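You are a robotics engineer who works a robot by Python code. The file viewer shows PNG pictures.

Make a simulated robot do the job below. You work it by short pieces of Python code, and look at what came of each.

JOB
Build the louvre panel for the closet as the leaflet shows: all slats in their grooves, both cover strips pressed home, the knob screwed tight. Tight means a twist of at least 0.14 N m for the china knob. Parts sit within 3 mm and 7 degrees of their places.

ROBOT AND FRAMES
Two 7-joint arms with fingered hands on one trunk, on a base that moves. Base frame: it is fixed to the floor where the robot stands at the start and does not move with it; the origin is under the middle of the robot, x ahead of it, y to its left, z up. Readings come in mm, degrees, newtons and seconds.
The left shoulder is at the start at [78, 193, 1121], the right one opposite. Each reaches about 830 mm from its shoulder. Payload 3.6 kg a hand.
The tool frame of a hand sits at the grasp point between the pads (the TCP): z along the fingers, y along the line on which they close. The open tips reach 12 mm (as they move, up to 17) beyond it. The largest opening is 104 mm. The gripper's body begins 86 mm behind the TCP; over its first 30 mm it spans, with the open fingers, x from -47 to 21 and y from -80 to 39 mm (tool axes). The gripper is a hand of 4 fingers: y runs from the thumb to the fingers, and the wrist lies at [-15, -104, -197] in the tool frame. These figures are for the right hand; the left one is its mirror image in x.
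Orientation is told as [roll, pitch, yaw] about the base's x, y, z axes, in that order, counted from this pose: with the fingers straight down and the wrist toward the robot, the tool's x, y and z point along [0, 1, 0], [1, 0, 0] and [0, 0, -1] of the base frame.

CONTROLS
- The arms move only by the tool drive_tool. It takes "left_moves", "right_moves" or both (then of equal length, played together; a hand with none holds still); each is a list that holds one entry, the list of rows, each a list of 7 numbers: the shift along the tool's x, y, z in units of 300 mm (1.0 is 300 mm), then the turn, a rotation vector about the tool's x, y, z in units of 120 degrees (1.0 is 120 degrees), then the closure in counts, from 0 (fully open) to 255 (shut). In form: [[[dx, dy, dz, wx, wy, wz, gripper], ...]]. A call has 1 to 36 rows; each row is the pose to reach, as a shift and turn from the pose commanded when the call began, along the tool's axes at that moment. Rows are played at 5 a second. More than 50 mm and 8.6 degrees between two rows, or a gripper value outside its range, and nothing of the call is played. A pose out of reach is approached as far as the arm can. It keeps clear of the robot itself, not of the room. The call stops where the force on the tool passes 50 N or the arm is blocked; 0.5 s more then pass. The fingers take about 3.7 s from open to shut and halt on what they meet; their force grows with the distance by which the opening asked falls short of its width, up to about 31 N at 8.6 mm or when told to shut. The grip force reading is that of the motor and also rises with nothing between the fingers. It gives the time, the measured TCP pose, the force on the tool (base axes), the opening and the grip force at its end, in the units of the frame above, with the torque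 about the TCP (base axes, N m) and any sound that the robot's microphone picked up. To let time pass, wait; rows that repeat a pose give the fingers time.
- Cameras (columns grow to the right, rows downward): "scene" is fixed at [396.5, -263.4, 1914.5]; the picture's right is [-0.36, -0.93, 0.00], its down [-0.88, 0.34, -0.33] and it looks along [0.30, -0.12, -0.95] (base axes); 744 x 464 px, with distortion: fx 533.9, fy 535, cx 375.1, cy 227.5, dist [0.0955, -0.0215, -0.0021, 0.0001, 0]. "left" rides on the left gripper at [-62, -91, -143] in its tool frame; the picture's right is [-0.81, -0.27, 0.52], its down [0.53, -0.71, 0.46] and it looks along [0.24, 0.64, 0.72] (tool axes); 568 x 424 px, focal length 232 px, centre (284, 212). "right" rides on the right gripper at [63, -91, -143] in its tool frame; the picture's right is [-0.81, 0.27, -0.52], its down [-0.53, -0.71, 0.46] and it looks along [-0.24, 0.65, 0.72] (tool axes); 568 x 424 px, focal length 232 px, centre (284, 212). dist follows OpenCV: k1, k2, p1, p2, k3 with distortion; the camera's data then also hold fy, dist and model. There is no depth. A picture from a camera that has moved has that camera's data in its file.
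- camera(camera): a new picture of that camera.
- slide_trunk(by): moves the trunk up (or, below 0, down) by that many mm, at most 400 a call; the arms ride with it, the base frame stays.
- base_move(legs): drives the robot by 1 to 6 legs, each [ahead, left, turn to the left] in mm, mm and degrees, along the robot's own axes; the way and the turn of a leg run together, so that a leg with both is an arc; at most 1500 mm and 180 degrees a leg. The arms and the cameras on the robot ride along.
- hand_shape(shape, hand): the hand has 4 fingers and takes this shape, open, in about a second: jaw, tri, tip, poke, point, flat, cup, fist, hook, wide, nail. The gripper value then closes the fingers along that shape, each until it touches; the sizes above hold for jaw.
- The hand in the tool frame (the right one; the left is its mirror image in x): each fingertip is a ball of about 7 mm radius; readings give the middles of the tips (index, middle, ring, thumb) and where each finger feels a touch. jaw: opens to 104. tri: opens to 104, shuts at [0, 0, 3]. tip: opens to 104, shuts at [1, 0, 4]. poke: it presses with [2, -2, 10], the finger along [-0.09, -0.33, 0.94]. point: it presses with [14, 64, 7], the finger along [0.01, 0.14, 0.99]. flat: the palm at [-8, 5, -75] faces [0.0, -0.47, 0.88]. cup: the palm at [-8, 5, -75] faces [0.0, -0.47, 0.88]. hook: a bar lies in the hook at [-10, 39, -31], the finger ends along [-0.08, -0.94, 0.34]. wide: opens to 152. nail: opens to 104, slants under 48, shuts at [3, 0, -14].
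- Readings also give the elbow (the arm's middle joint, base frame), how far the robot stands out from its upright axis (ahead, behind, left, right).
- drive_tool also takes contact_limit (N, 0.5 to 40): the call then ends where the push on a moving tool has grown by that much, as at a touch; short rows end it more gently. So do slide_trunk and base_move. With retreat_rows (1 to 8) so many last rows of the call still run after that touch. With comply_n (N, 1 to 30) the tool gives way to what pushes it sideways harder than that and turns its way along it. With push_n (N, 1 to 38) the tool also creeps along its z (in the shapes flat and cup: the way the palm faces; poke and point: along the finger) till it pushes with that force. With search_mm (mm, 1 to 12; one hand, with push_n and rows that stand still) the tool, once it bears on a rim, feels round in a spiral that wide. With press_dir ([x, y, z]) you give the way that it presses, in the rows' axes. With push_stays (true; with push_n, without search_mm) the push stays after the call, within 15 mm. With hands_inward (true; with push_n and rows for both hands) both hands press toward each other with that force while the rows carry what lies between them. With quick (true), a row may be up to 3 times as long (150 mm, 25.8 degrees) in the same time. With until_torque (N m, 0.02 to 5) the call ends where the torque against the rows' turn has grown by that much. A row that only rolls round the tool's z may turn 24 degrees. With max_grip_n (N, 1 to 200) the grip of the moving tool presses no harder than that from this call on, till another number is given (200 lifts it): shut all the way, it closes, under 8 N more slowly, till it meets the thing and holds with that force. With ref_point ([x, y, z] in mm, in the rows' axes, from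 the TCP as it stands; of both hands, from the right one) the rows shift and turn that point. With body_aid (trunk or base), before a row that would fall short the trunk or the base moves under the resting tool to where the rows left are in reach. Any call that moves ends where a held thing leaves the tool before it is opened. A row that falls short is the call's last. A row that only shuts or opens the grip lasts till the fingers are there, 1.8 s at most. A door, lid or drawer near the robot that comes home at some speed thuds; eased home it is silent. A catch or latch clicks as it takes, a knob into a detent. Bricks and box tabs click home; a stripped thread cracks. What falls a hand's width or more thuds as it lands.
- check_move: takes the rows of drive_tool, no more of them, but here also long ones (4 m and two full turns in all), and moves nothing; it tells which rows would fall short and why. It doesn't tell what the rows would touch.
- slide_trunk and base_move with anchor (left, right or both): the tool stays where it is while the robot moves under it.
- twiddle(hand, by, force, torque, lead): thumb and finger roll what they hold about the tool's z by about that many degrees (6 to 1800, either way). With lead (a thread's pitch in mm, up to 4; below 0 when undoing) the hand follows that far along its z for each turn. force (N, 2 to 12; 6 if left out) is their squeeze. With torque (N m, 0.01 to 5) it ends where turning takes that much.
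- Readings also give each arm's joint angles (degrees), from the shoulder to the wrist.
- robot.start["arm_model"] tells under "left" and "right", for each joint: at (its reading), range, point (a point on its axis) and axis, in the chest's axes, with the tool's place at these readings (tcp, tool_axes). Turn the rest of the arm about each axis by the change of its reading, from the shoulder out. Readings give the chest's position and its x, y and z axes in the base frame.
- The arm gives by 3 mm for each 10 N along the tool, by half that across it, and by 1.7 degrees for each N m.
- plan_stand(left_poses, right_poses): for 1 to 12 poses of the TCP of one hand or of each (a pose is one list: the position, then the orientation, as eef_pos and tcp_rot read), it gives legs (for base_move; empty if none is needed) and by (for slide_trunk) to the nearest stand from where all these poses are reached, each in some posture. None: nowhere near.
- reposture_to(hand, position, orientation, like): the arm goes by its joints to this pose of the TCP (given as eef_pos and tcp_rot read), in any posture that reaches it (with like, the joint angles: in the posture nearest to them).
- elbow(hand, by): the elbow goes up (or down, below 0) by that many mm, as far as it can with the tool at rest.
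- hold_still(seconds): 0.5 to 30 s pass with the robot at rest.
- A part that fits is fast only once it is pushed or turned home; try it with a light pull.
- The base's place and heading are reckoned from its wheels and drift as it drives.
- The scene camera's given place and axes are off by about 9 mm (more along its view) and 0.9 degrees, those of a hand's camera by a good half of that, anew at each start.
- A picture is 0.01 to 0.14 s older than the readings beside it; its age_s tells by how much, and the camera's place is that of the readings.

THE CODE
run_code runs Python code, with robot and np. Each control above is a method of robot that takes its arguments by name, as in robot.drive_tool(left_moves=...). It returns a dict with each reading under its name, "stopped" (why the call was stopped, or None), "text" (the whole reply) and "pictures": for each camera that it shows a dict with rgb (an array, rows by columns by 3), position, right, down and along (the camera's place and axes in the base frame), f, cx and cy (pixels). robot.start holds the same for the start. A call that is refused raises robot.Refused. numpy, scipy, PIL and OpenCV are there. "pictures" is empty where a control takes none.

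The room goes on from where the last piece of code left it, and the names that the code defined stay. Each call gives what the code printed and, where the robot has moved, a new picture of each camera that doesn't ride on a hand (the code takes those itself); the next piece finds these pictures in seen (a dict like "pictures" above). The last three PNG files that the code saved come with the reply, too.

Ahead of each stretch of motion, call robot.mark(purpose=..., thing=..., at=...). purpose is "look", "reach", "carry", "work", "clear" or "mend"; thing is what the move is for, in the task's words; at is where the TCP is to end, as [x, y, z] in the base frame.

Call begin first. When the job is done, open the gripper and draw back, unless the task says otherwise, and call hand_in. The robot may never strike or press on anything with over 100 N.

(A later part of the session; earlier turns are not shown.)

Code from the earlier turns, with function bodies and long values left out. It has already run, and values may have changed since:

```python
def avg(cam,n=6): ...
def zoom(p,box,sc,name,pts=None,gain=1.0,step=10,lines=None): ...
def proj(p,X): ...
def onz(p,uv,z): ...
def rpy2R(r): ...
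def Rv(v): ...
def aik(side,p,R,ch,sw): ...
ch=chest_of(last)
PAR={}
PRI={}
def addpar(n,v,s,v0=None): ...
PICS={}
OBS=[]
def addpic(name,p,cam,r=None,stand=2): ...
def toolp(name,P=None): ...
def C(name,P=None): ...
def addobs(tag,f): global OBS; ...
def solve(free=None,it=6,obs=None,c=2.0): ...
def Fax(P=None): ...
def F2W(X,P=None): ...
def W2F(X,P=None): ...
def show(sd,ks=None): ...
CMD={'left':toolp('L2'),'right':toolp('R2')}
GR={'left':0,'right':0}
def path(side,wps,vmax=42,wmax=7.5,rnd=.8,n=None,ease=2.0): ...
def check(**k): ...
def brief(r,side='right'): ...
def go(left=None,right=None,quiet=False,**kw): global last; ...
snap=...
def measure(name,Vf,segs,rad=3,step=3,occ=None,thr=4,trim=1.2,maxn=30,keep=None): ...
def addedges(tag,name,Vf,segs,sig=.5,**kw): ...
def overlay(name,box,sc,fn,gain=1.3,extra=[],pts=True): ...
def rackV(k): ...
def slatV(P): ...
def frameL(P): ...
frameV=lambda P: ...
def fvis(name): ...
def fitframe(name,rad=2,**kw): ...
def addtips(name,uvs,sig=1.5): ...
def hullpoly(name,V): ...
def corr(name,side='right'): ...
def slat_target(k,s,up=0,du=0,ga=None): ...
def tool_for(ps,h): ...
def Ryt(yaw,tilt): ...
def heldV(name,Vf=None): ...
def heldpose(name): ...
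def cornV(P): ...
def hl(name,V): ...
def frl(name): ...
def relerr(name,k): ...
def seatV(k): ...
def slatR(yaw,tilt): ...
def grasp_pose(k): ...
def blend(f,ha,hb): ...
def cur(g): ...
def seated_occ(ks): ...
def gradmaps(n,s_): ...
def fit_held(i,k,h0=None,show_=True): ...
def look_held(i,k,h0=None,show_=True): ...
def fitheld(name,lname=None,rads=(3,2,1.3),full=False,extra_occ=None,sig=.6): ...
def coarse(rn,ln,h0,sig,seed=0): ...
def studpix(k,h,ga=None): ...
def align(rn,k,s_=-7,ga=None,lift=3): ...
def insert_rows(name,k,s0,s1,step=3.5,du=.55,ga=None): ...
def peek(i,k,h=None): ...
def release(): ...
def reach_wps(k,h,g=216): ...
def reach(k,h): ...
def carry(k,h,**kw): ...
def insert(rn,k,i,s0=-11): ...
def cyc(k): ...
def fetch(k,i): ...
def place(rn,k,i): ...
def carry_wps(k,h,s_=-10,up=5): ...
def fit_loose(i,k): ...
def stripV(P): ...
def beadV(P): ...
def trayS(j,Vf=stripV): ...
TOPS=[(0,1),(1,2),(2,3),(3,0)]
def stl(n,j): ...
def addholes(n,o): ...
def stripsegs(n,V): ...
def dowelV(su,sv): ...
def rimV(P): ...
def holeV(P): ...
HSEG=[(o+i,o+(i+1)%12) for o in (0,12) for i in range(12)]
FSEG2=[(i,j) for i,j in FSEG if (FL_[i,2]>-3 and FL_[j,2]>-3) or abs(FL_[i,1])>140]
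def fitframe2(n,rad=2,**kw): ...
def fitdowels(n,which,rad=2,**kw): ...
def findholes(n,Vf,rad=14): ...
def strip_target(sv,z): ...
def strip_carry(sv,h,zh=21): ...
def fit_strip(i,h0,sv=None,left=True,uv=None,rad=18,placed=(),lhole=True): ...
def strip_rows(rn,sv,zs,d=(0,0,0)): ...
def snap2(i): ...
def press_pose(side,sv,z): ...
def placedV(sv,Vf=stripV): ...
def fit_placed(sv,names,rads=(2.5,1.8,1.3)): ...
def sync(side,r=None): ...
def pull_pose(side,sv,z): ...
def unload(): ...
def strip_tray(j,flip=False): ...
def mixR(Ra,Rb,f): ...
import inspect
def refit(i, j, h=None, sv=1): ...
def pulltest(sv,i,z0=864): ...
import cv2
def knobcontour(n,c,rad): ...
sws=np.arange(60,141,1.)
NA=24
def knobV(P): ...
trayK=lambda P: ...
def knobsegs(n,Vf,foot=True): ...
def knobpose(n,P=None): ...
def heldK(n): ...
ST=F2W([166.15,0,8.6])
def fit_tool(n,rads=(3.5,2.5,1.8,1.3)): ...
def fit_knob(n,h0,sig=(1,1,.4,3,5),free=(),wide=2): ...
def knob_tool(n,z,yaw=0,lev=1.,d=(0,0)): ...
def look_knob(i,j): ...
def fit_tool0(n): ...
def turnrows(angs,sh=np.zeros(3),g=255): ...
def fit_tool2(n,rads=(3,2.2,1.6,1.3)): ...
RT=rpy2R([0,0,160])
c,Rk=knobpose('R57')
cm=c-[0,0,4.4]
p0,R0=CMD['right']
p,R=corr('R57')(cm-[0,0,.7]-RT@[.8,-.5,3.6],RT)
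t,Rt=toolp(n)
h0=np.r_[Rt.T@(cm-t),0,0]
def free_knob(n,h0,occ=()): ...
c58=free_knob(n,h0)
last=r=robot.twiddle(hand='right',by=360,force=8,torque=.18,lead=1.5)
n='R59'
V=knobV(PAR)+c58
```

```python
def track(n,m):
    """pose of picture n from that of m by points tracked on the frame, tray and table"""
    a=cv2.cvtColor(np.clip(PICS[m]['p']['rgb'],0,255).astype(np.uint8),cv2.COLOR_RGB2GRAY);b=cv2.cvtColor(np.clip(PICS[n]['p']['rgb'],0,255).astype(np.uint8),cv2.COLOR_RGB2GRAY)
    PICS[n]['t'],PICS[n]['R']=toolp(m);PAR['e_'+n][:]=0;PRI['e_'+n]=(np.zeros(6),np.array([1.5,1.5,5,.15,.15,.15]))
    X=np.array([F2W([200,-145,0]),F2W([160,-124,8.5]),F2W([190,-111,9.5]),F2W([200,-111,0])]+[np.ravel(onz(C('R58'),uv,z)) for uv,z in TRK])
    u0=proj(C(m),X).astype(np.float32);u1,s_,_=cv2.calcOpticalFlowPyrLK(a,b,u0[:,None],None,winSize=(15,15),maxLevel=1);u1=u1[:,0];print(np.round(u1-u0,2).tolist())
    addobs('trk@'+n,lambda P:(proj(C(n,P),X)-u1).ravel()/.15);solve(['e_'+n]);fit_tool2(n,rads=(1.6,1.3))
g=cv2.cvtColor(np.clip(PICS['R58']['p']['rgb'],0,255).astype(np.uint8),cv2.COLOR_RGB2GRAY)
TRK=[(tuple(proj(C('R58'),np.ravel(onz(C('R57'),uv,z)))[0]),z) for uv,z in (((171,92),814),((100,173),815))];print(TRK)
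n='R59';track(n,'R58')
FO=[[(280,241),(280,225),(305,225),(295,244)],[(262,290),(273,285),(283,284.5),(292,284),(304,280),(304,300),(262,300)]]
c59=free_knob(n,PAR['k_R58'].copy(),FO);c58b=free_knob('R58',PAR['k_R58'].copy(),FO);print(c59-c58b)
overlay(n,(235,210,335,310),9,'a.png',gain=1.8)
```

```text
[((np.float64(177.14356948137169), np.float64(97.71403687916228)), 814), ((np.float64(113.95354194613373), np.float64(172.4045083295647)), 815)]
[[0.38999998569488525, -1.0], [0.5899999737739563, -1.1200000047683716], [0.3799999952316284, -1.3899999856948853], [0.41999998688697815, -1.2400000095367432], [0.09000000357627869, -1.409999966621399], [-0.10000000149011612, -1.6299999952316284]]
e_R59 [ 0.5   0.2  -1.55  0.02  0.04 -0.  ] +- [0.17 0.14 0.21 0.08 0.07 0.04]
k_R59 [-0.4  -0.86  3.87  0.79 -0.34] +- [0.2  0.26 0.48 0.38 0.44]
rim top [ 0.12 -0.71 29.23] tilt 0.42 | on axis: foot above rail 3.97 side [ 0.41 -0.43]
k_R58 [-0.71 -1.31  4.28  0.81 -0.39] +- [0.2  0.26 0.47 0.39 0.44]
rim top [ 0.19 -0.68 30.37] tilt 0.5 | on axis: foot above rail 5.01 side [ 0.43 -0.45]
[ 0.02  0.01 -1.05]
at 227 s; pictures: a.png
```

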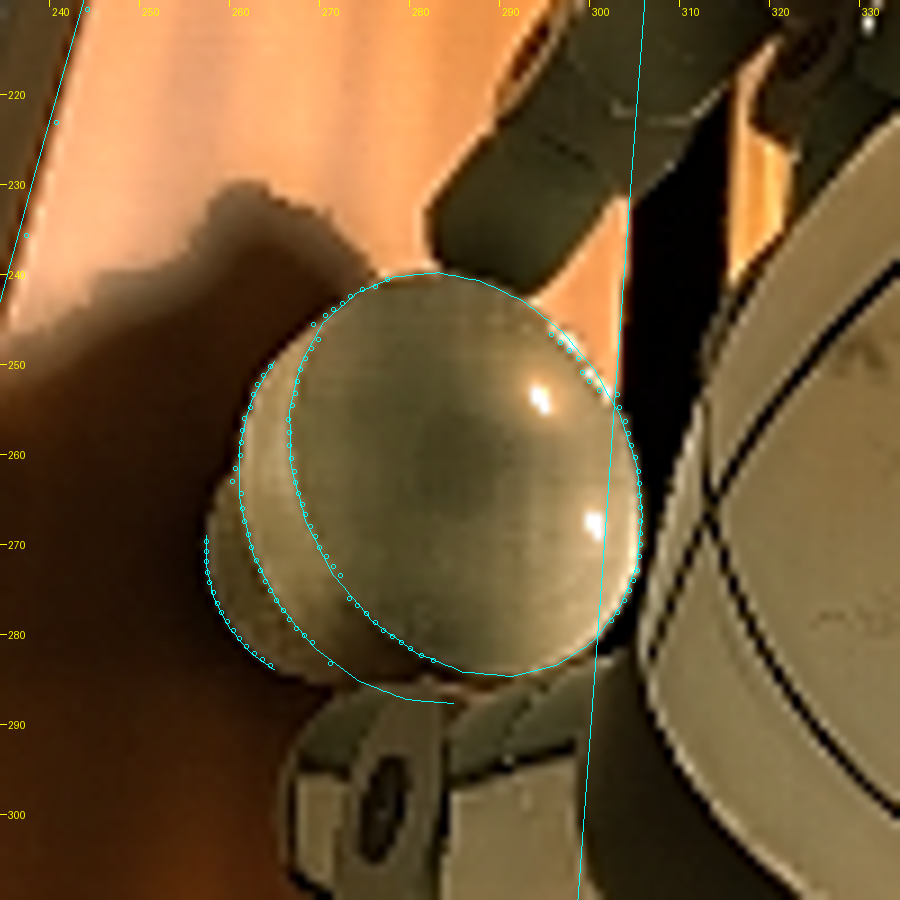

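```python
robot.mark(purpose='work',thing='knob',at=(p-[0,0,4.8]).tolist())
last=r=robot.twiddle(hand='right',by=1500,force=8,torque=.18,lead=1.0);print('\n'.join(l for l in r['text'].split('\n') if not l.startswith('left')))
n='R60';snap(n);track(n,'R59');c60=free_knob(n,PAR['k_R59'].copy(),FO);print(c60-c59)
overlay(n,(235,210,335,310),9,'a.png',gain=1.8)
```

```text
time: 295.3
right_eef_pos: [730.3, -359.5, 866.3]
right_tcp_rot: [0.2, 0.0, -45.4]
right_contact_force: [2.8, 4.6, 0.5]
right_mean force: [1.78, 2.49, -0.05]
right_wrist_torque: [0.02, -0.01, -0.03]
right_width: 5.9
right_finger_force: 9.1
right_shape: tip
right_fingertips: [[2.7, -1.4, 2.2], [-9.1, -2.6, -58.3], [-24.7, -5.1, -65.0], [2.9, -12.6, 2.7]]
right_touch: [-, -, -, [-1.1, -8.9, 1.7]]
right_joint angles: [130.4, 42.8, -112.8, 126.7, -118.6, 101.1, -39.9]
right_elbow: [631.1, -574.0, 1152.3]
trunk travel left (down, up): [-356.0, 180.0]
robot x, y, heading: [244.1, -246.6, 10.0]
stands out: [674.0, 271.0, 494.0, 456.0]
chest position: [305.6, -239.4, 1134.2]
chest axes: [[0.8414, 0.1499, -0.5193], [-0.1756, 0.9845, -0.0003], [0.5112, 0.0914, 0.8546]]
stops so far: 1
fingers rolled: 821.0
strokes: 21
stopped: the grip shut on nothing
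[[58.939998626708984, -160.9600067138672], [9.699999809265137, 40.38999938964844], [6.53000020980835, 8.470000267028809], [-22.110000610351562, 4.300000190734863], [-39.97999954223633, -6.230000019073486], [-35.099998474121094, -45.84000015258789]]
e_R60 [-2.52 -2.34 -6.84  0.07 -0.02  0.03] +- [1.28 0.55 1.11 0.15 0.15 0.11]
k_R60 [ 2.47 -2.1  -0.46 -1.39 -1.14] +- [0.43 0.44 0.85 0.62 0.85]
rim top [ 6.   -1.94 26.71] tilt 2.11 | on axis: foot above rail -2.81 side [ 3.91 -3.99]
[-4.08 -2.88 -6.78]
at 295 s; pictures: scene, a.png
```

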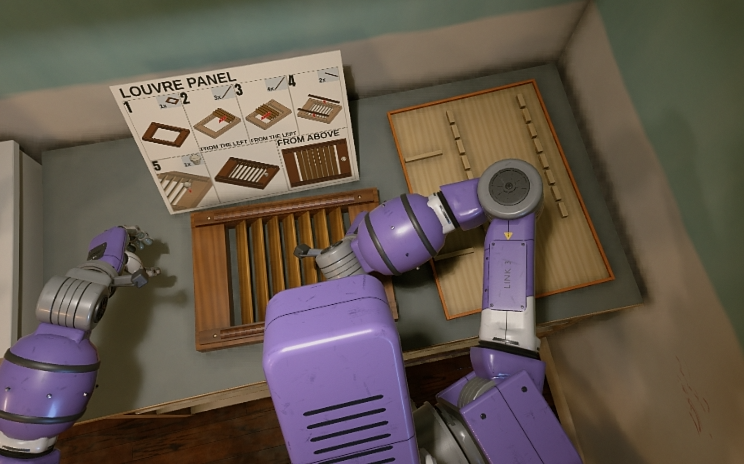

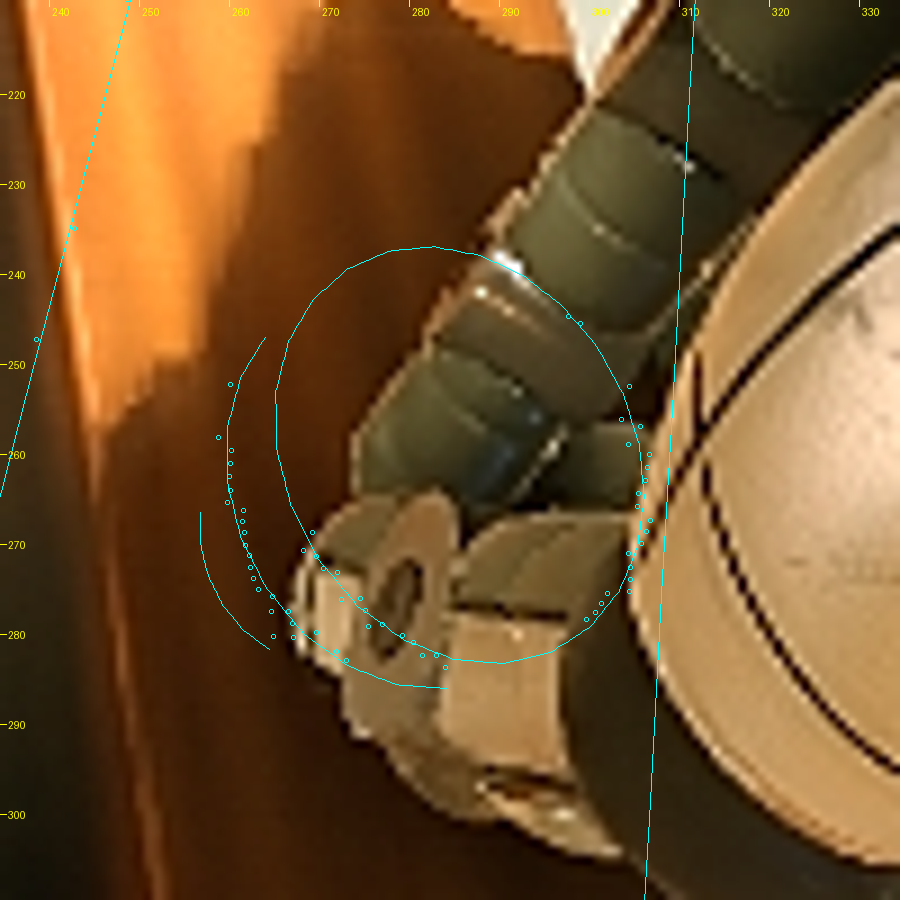

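```python
OBS[:]=[o for o in OBS if not o['tag'].endswith('@R60')]
sync('right');GR['right']=255
snap('R60');snap('L60','left');corr('R60')
ps=avg('scene',4);addpic('S60',ps,'scene',last)
zoom(PICS['R60']['p'],(0,0,568,424),2,'a.png',gain=1.5,step=20);zoom(PICS['L60']['p'],(0,0,568,424),2,'b.png',gain=1.1,step=20);zoom(ps,(170,160,430,370),5,'c.png',gain=1.6,step=20)
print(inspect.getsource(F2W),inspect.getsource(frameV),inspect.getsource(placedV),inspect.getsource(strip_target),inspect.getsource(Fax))
```

```text
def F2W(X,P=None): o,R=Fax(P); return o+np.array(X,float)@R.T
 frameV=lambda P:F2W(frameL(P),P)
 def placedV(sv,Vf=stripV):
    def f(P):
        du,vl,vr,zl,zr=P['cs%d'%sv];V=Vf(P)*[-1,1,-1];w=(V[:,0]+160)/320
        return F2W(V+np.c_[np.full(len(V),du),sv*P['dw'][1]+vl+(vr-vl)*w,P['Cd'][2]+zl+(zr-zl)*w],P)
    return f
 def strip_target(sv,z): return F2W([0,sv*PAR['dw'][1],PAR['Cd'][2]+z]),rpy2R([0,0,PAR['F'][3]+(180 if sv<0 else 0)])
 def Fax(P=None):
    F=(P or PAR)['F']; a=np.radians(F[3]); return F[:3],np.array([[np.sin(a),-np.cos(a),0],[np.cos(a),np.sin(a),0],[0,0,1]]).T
at 295 s; pictures: a.png, b.png, c.png
```

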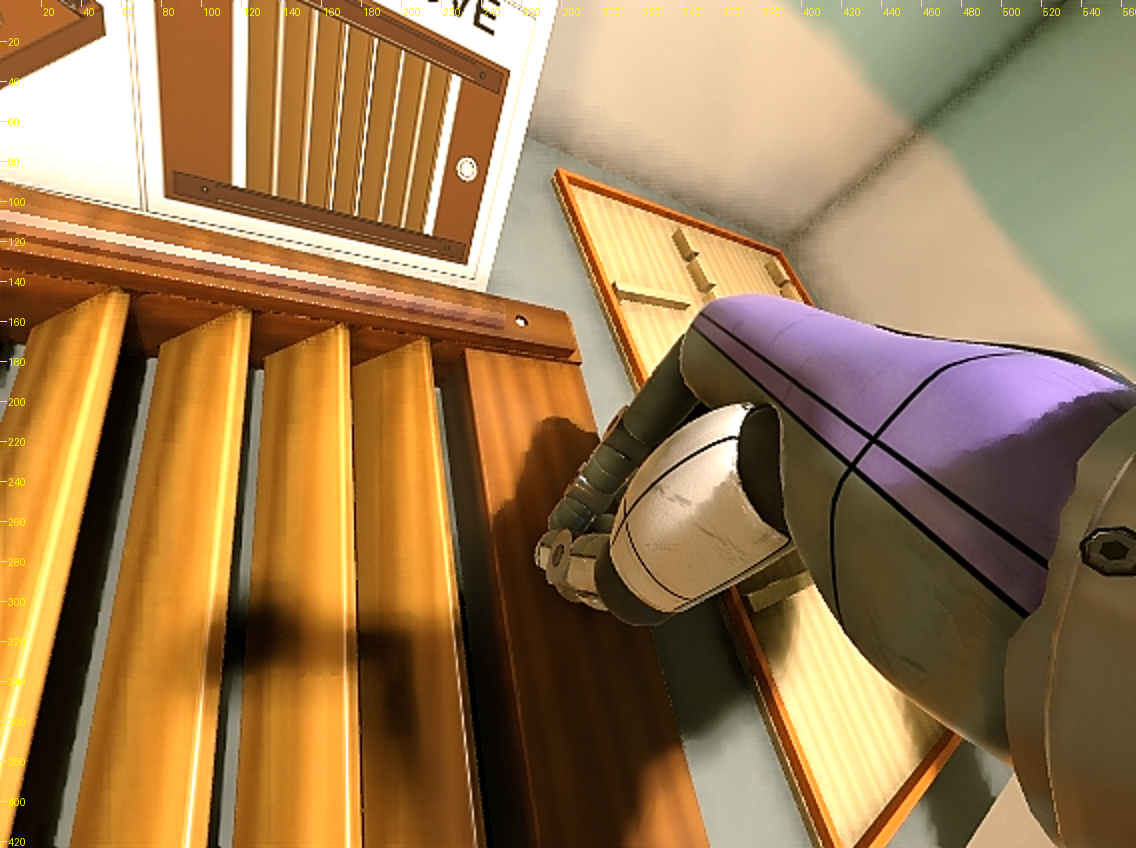

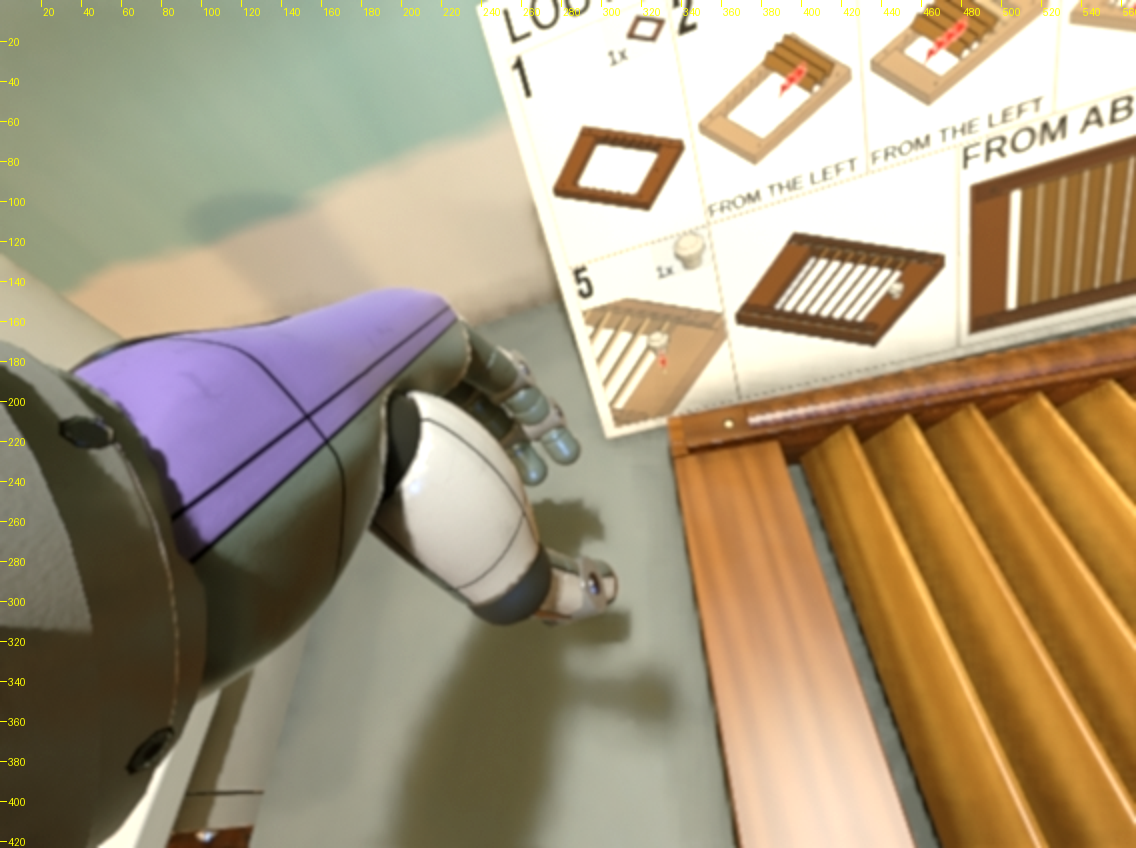

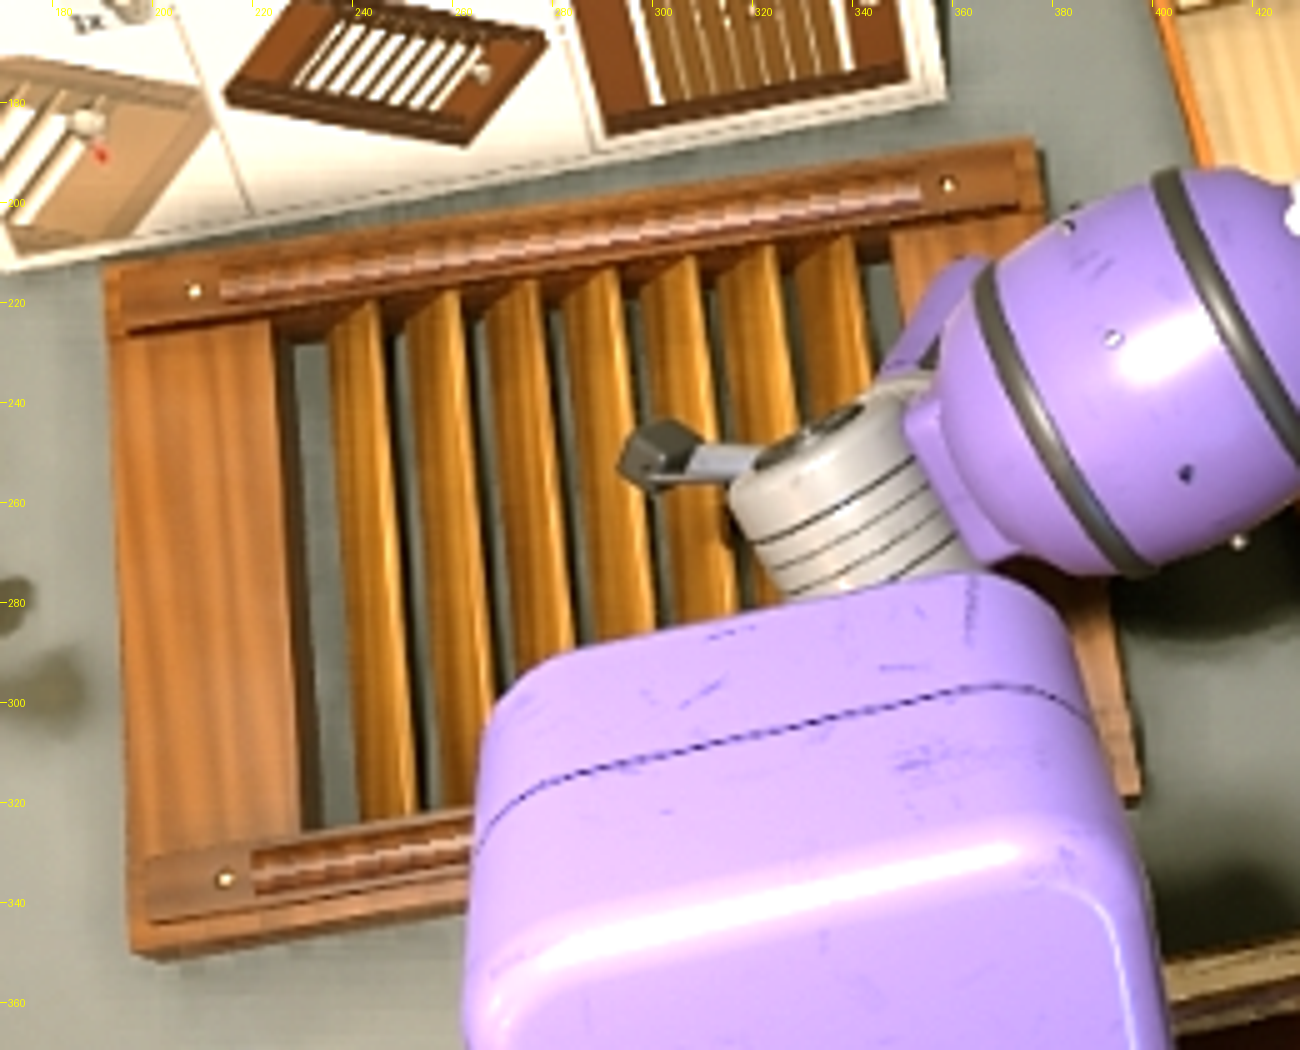

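```python
F_old=PAR['F'].copy();OBS_old=list(OBS)
print('S32 check',proj(C('S32'),F2W([[-160,124,7.5],[160,124,7.5],[-160,-124,7.5]])))
OBS[:]=[];PRI['F']=(F_old.copy(),np.array([50,50,.1,20]))
DW=np.array([[-160,123.9,8],[160,123.9,8],[-160,-123.9,8]])
addobs('tmp',lambda P:np.r_[(proj(C('S60',P),F2W(DW,P))-[(208.3,217.5),(359,196.5),(214.5,335.3)]).ravel(),proj(C('R60',P),F2W(DW[1],P))[0]-(260,160.3),proj(C('L60',P),F2W(DW[0],P))[0]-(363.3,211.3)]/.5)
solve(['F'],c=100,it=10);print(PAR['F'],OBS[-1]['f'](PAR));OBS[:]=[]
HO=[(262,270),(272,245),(283,222),(305,195),(335,165),(360,140),(568,140),(568,424),(490,424),(390,290),(335,320),(262,300)]
def fit_panel(names,free,rads=(2.5,1.8,1.3),occs={}):
    for rd in rads:
        for n in names:
            oc=occs.get(n,[]);cam=C(n);vis=[s for s in (1,-1) if ((placedV(s)(PAR)-cam['position'])@cam['along']).min()>20]
            for s in (1,-1):
                addedges('pl%d'%s,n,placedV(s),TOPS,rad=min(rd,1.5),maxn=30,step=2,sig=1.2,occ=oc+([hullpoly(n,placedV(s,beadV)(PAR))] if s in vis else []),keep=lambda c,X:s in vis or abs(W2F(X)[0])>155)
                addedges('plh%d'%s,n,placedV(s,holeV),HSEG,rad=min(rd,1.5),trim=.05,sig=1.2,thr=6,occ=oc)
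            addedges('fr',n,frameV,FSEG2,rad=rd,maxn=20,thr=6,sig=.6,occ=oc,keep=lambda c,X,k=fvis(n):k(c,X) and (abs(W2F(X)[1])<108 or abs(W2F(X)[0])>196))
        sd=solve(free,it=5)
    show(sd)
fit_panel(['R60','L60'],['F','e_R60','e_L60'],occs={'R60':[HO]})
print('moved',PAR['F']-F_old);ST=F2W([166.15,0,8.6]);t,R=toolp('R60');print('stud',ST,'in tool',R.T@(ST-t),'tcp in frame',W2F(t))
V=knobV(PAR)+F2W([166.15,0,-2.1+1.5+27.9])
overlay('R60',(180,120,400,424),3,'a.png',gain=1.8,extra=[proj(C('R60'),np.r_[V[k*NA:(k+1)*NA],V[k*NA:k*NA+1]]) for k in range(3)]);overlay('L60',(300,150,568,424),3,'b.png',gain=1.2)
```

```text
S32 check [[200.57 219.57]
 [350.22 191.82]
 [212.3  336.62]]
[ 748.08 -208.4   840.34  -12.35] [ 0.71  0.05  0.21  0.7  -0.38  0.06 -1.27 -0.33  1.25 -0.17]
F [ 747.03 -208.36  840.33  -12.26] +- [0.58 0.53 0.1  0.07]
e_R60 [ 0.78 -0.13 -0.43  0.04 -0.    0.  ] +- [0.57 0.52 0.39 0.06 0.06 0.05]
e_L60 [-0.78  0.13  0.73  0.02  0.04 -0.04] +- [0.57 0.52 0.5  0.06 0.06 0.05]
moved [-9.65 -9.04 -0.01 -2.88]
stud [ 711.76 -370.72  848.93] in tool [-20.07  -6.08  16.96] tcp in frame [152.75  16.03  25.67]
at 295 s; pictures: a.png, b.png
```

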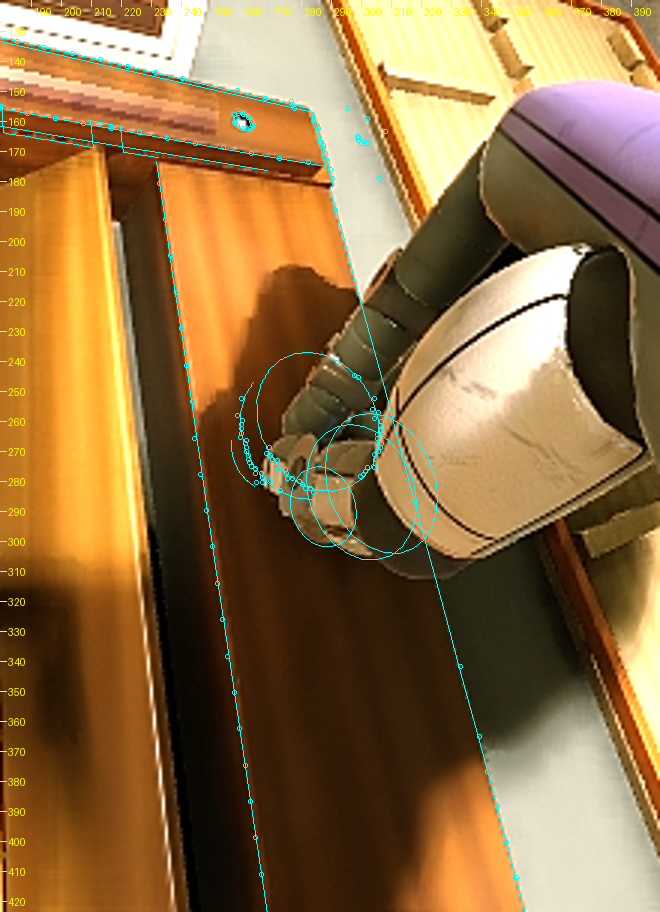

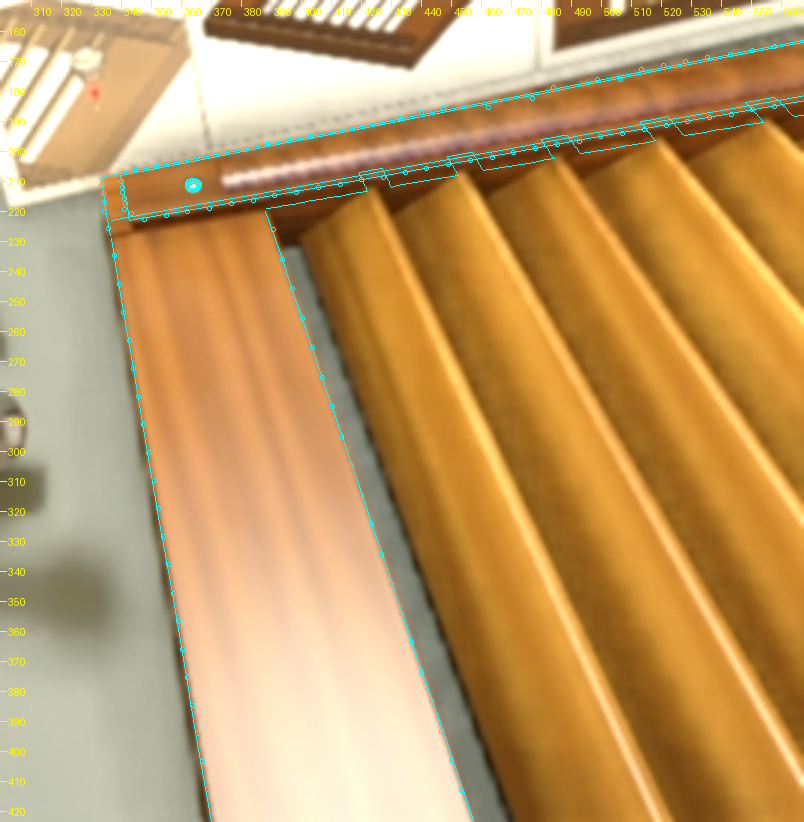

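```python
CMD['right']=(np.array([727.03,-362.96,866.9]),rpy2R([.1,0,-45.2]));PICS['R60']['cmd']=(CMD['right'][0].copy(),CMD['right'][1].copy())
print('off',toolp('R60')[0]-CMD['right'][0])
p0,R0=CMD['right'];RW=rpy2R([0,0,-45.4]);p,R=corr('R60')(F2W([166.15,0,52]),RW)
rr=[(p0+R0@[2,0,0],R0,215),(p0+R0@[4,0,-4],R0,190)];CMD0=CMD['right'];G0=GR['right']
CMD['right']=rr[-1][:2];GR['right']=190;rr+=path('right',[(p0+R0@[3,0,-22],R0,160,.3),(p,R,130,.3)],n=6);CMD['right']=CMD0;GR['right']=G0
print([(R0.T@(w[0]-p0)).round(1).tolist() for w in rr]);t_=check(right=rr);assert t_.startswith('every row'),t_
robot.mark(purpose='mend',thing='knob',at=p.tolist())
r=go(right=rr);assert not r['stopped']
last=r=robot.hand_shape(shape='tri',hand='right');GR['right']=0;brief(r,'right')
n='R61';snap(n);corr(n)
HO2=[(240,335),(245,300),(240,255),(283,240),(290,200),(335,165),(360,140),(568,140),(568,424),(490,424),(390,290),(335,325),(300,360),(245,370)]
fit_panel([n],['e_'+n],rads=(3,2.2,1.6,1.3),occs={n:[HO2]});t,Rt=toolp(n);print('off',t-CMD['right'][0])
c61=free_knob(n,np.r_[Rt.T@(F2W([166.15,0,-2.1+1+27.9-4.4])-t),0,0])
overlay(n,(225,220,325,320),9,'a.png',gain=1.8);overlay(n,(180,120,400,424),3,'b.png',gain=1.8)
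```

```text
off [ 3.24  1.93 -0.91]
[[2.0, -0.0, 0.0], [4.0, 0.0, -4.0], [3.7, -0.0, -6.4], [2.4, -0.3, -13.1], [-2.2, -1.4, -20.5], [-10.7, -3.7, -24.3], [-17.6, -5.5, -25.9], [-19.9, -6.2, -26.4]]
right t 297.6 pos [711.7, -371.7, 894.1] cmd [ 708.52 -372.65  893.23] fk [ 710.04 -371.13  895.51] rot [0.1, 0.0, -45.4] cmd [ -0.2   -0.01 -45.17]
  F [0.2, -0.1, -1.0] M [0.0, 0.0, -0.04] w 49.4 gf 0.0 tips [[0.1, 31.6, 4.2], [-9.0, -4.7, -46.7], [-25.3, -7.5, -54.6], [0.3, -32.7, 3.6]] q [136.7, 45.2, -113.1, 132.3, -113.4, 102.9, -38.8] elbow [620.9, -586.1, 1171.3]
  > right joints allow a turn about the tool's z of: [250.0, -100.0]
right t 298.5 pos [711.7, -371.7, 893.9] cmd [ 708.52 -372.65  893.23] fk [ 710.04 -371.13  895.51] rot [0.1, 0.0, -45.4] cmd [ -0.2   -0.01 -45.17]
  F [0.5, 0.1, -0.7] M [-0.02, 0.03, 0.0] w 94.4 gf 0.1 tips [[7.9, 58.1, 2.5], [-9.1, 54.4, 3.9], [-25.3, -7.5, -54.6], [0.1, -59.2, 1.9]] q [136.7, 45.2, -113.1, 132.3, -113.4, 102.9, -38.8] elbow [620.9, -586.1, 1171.3]
e_R61 [-0.16  0.75 -0.59  0.02 -0.   -0.03] +- [0.35 0.26 0.39 0.06 0.06 0.05]
off [2.6  1.94 0.1 ]
k_R61 [ 1.52  0.41 29.13 -0.03  0.13] +- [0.17 0.22 0.46 0.38 0.45]
rim top [-0.97  0.56 28.29] tilt 0.24 | on axis: foot above rail 1.45 side [-0.33  0.81]
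at 301 s; pictures: scene, a.png, b.png
```

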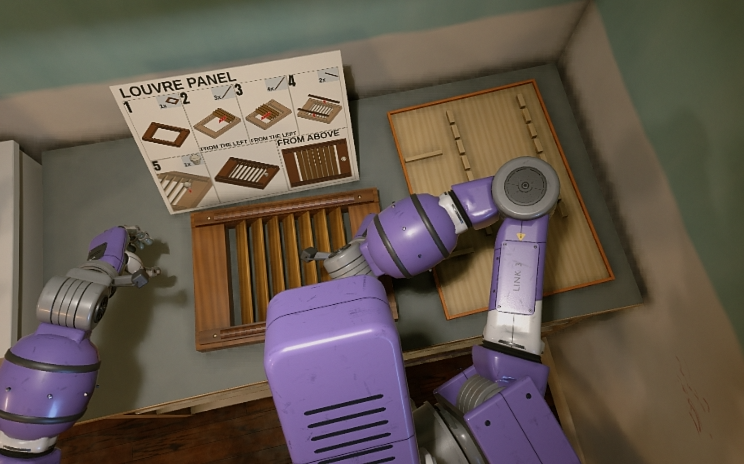

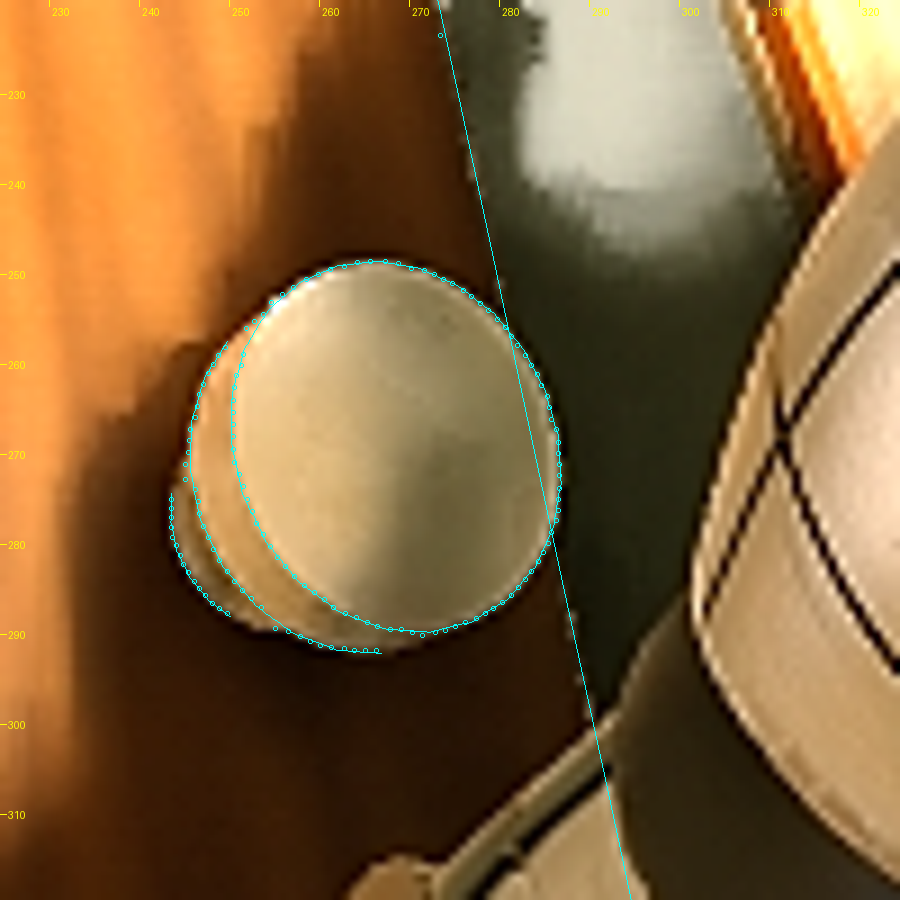

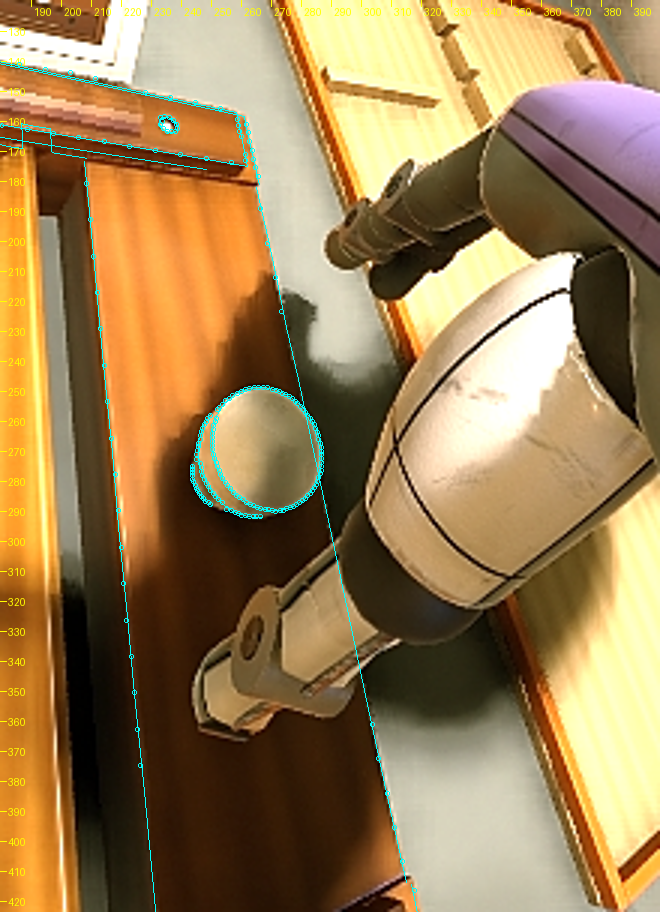

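```python
p0,R0=CMD['right'];p=p0+R0@(np.array([1.3,.7,29.6])-[-.3,-.3,3.3])
robot.mark(purpose='reach',thing='knob',at=p.tolist())
rr=path('right',[(p,R0,140)],n=7);rr=[(a,b,min(140,40*(k+1))) for k,(a,b,g) in enumerate(rr)]
r=go(right=rr,contact_limit=5,max_grip_n=18);assert not r['stopped']
n='R62';snap(n);corr(n);fit_panel([n],['e_'+n],rads=(3,2.2,1.6,1.3),occs={n:[HO2]})
FO2=[[(283,240),(283,215),(312,215),(312,262),(305,258),(297,245)],[(255,296),(273,288),(292,287),(304,282),(304,310),(255,310)]]
c62=free_knob(n,np.array([-.3,-.3,3.3,0,0]),FO2)
overlay(n,(235,210,335,310),9,'a.png',gain=1.8)
```

```text
right t 303.2 pos [711.3, -370.8, 866.7] cmd [ 710.3  -372.3   866.93] fk [ 711.47 -371.86  869.54] rot [0.1, 0.0, -45.4] cmd [ -0.2   -0.01 -45.17]
  F [0.4, 0.5, 0.6] M [-0.01, -0.01, -0.01] w 45.3 gf 0.3 tips [[8.3, 30.3, 4.2], [-9.2, 29.8, 4.0], [-25.3, -7.5, -54.6], [-0.3, -30.9, 3.8]] q [133.3, 44.6, -115.1, 131.3, -117.5, 101.4, -37.3] elbow [626.9, -580.9, 1157.8]
  > right joints allow a turn about the tool's z of: [250.0, -100.0]
e_R62 [ 0.71  0.48  0.36  0.02 -0.01 -0.02] +- [0.35 0.25 0.34 0.06 0.05 0.05]
k_R62 [ 1.19 -0.73  3.22  0.04 -0.29] +- [0.2  0.25 0.49 0.36 0.42]
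rim top [-1.1   0.44 28.35] tilt 0.18 | on axis: foot above rail 1.44 side [-0.3   0.76]
at 303 s; pictures: scene, a.png
```

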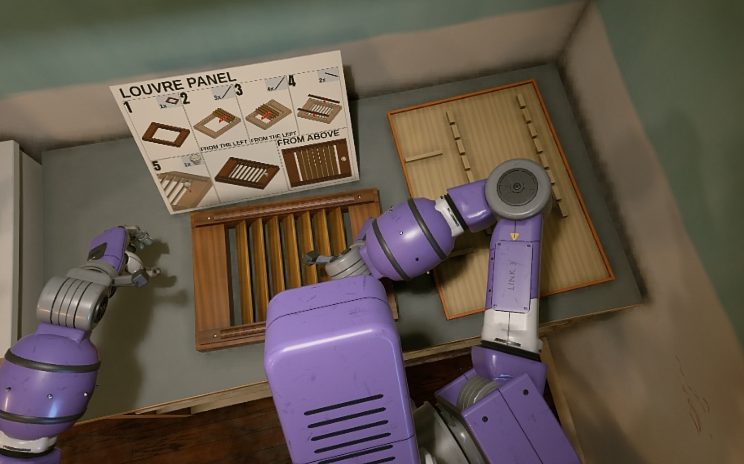

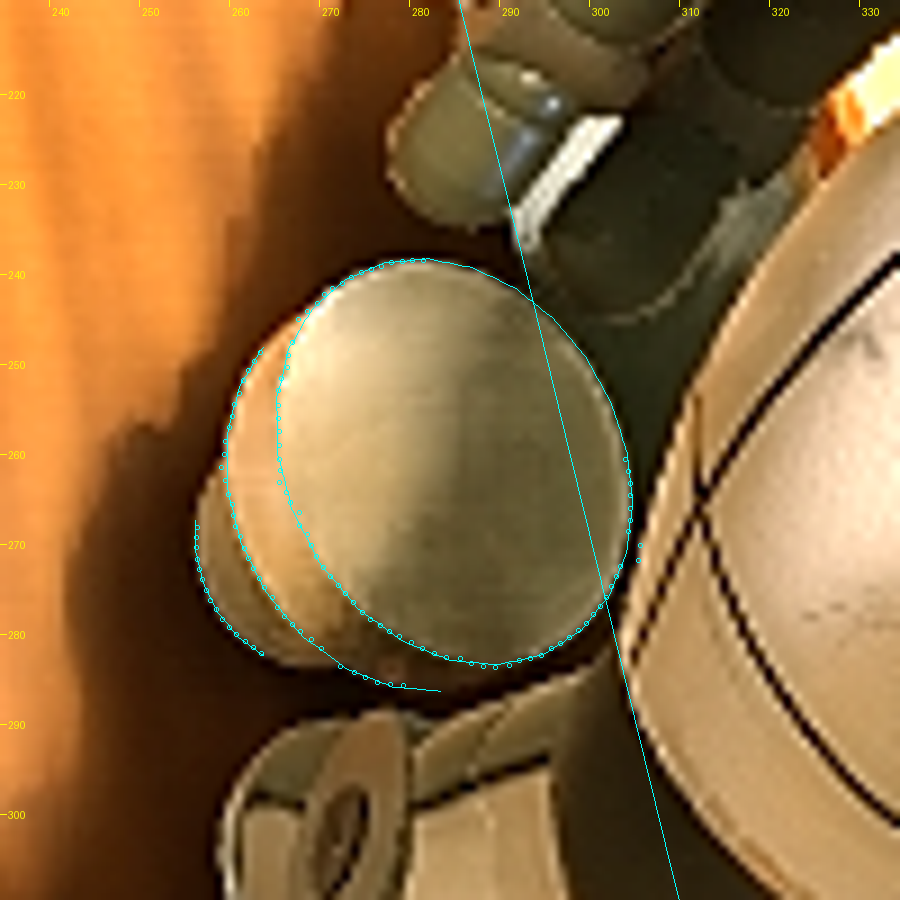

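```python
p0,R0=CMD['right'];p0=p0+R0@[1.2,0,0]
robot.mark(purpose='work',thing='knob',at=p0.tolist())
r=go(right=[(p0,R0,150),(p0,R0,255)],max_grip_n=18)
assert r['right_width']>25
angs=np.r_[1,3,np.arange(6,106,3.)];print(len(angs))
rows=[(p0+np.array([-.3,1.8,.6])*a/100,Rv([0,0,-a])@R0,255) for a in angs];t_=check(right=rows);assert t_.startswith('every row'),t_
r=go(right=rows,until_torque=.18)
n='R63';snap(n);snap('L63','left')
zoom(PICS[n]['p'],(180,150,400,370),4,'a.png',gain=1.8)
d=np.abs(PICS['L63']['p']['rgb'].astype(float)-PICS['L60']['p']['rgb']).mean(2);print(d[200:,330:].mean())
```

```text
right t 304.9 pos [713.4, -368.7, 867.5] cmd [ 711.15 -371.45  866.93] fk [ 711.8  -370.62  868.23] rot [0.1, 0.0, -45.4] cmd [ -0.2   -0.01 -45.17]
  F [-0.7, 0.4, -0.7] M [0.01, 0.0, -0.01] w 26.4 gf 17.4 tips [[9.0, 19.3, 3.8], [-7.5, 19.8, 3.7], [-25.0, -7.0, -60.0], [-0.2, -21.5, 2.9]] q [133.1, 44.3, -115.1, 131.0, -117.5, 101.3, -37.4] elbow [625.3, -580.5, 1157.3]
  > right_touch: [[7.5, 15.0, 4.3], [-7.2, 16.7, 4.3], -, [-0.3, -16.6, 3.1]]
  > right joints allow a turn about the tool's z of: [250.0, -100.0]
36
right t 306.6 pos [715.0, -368.2, 866.3] cmd [ 715.  -368.2  866.3] fk [ 712.77 -369.65  865.87] rot [0.0, 0.0, -54.5] cmd [  0.    0.  -54.5]
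  F [1.2, 1.4, 1.0] M [0.0, 0.02, 0.24] w 25.7 gf 18.4 tips [[9.4, 19.0, 2.9], [-8.3, 21.6, 3.8], [-24.5, -4.1, -65.2], [-3.0, -21.8, 2.1]] q [133.0, 41.0, -115.2, 127.1, -111.9, 103.3, -29.7] elbow [635.0, -563.0, 1162.3]
  > right_touch: [[7.2, 14.8, 3.0], [-6.4, 17.1, 3.9], -, [-1.2, -15.4, 2.9]]
  > right joints allow a turn about the tool's z of: [240.0, -110.0]
  > stopped in row 5 (right hand): the torque grew by the amount asked; the commanded pose is now the measured one
4.779805672268908
at 307 s; pictures: scene, a.png
```

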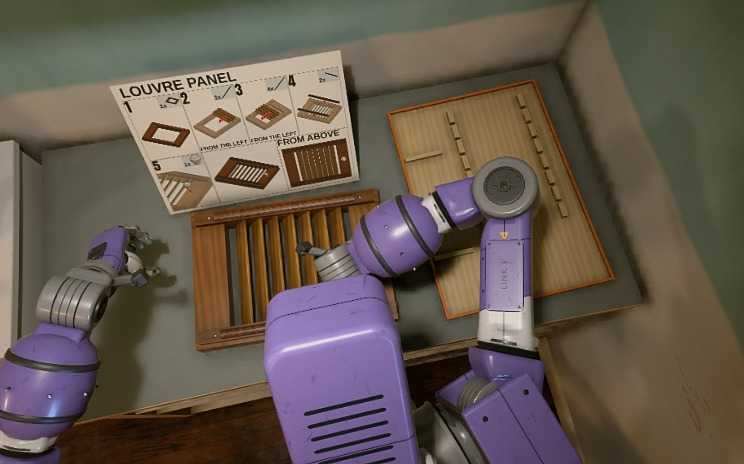

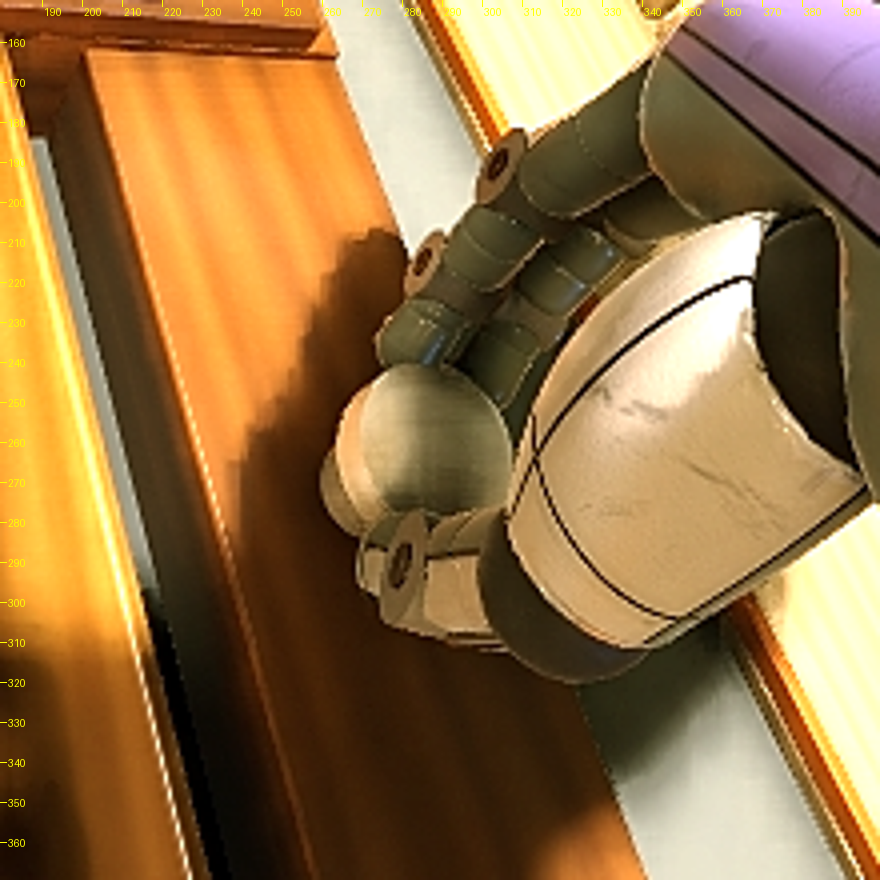

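```python
p0,R0=CMD['right'];pe=np.array([815,-510,960.])
Q,M,El,d=aik('right',pe,R0,ch,sws);m=M[1].min(1);k=m.argmax();print(sws[k],m[k],Q[1][k].round(),El[k].round())
GR['right']=130;rr=path('right',[(p0+[0,0,40],R0,120,.5),(pe,R0,100)],vmax=35);GR['right']=255
print([w[0].round().tolist() for w in rr]);t_=check(right=rr);assert t_.startswith('every row'),t_
robot.mark(purpose='clear',thing='knob',at=pe.tolist())
r=go(right=[(p0,R0,130)])
snap('R64')
r=go(right=rr)
snap2(65);ps=avg('scene',6);addpic('S65',ps,'scene',last)
zoom(PICS['R65']['p'],(0,0,568,424),2,'a.png',gain=1.4,step=20);zoom(PICS['L65']['p'],(0,0,568,424),2,'b.png',gain=1.1,step=20);zoom(ps,(170,160,430,370),5,'c.png',gain=1.5,step=20)
```

```text
103.0 19.486612807633605 [ 150.   61. -119.  111. -113.   96.  -69.] [ 559. -655. 1192.]
[[715.0, -368.0, 870.0], [715.0, -369.0, 882.0], [718.0, -372.0, 898.0], [727.0, -386.0, 911.0], [743.0, -408.0, 921.0], [761.0, -434.0, 931.0], [780.0, -460.0, 941.0], [798.0, -486.0, 951.0], [811.0, -504.0, 958.0], [815.0, -510.0, 960.0]]
right t 308.1 pos [714.9, -368.3, 866.3] cmd [ 715.  -368.2  866.3] fk [ 712.95 -369.77  866.29] rot [-0.1, -0.1, -54.8] cmd [  0.    0.  -54.5]
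  F [0.7, -0.5, -0.5] M [0.01, 0.0, -0.01] w 51.0 gf 0.0 tips [[9.2, 32.4, 3.6], [-8.1, 32.9, 4.2], [-25.1, -6.4, -55.4], [-0.5, -34.2, 3.2]] q [133.0, 41.0, -115.1, 127.0, -111.7, 103.4, -29.4] elbow [635.0, -563.0, 1162.3]
  > left_mean force: [-0.02, -0.08, -0.07]
  > right_mean force: [0.38, 0.12, 0.31]
  > right joints allow a turn about the tool's z of: [240.0, -110.0]
right t 310.4 pos [813.1, -511.1, 961.9] cmd [ 815. -510.  960.] fk [ 812.71 -511.59  961.91] rot [-0.1, -0.1, -54.9] cmd [  0.    0.  -54.5]
  F [0.2, -0.7, -0.3] M [-0.01, 0.02, -0.01] w 60.8 gf 0.0 tips [[8.9, 38.3, 4.1], [-9.8, 38.3, 3.8], [-25.1, -6.4, -55.4], [0.0, -38.5, 3.2]] q [148.9, 61.4, -117.1, 111.3, -113.4, 96.9, -68.9] elbow [559.2, -656.7, 1190.1]
  > right joints allow a turn about the tool's z of: [240.0, -80.0]
at 310 s; pictures: scene, a.png, b.png, c.png
```

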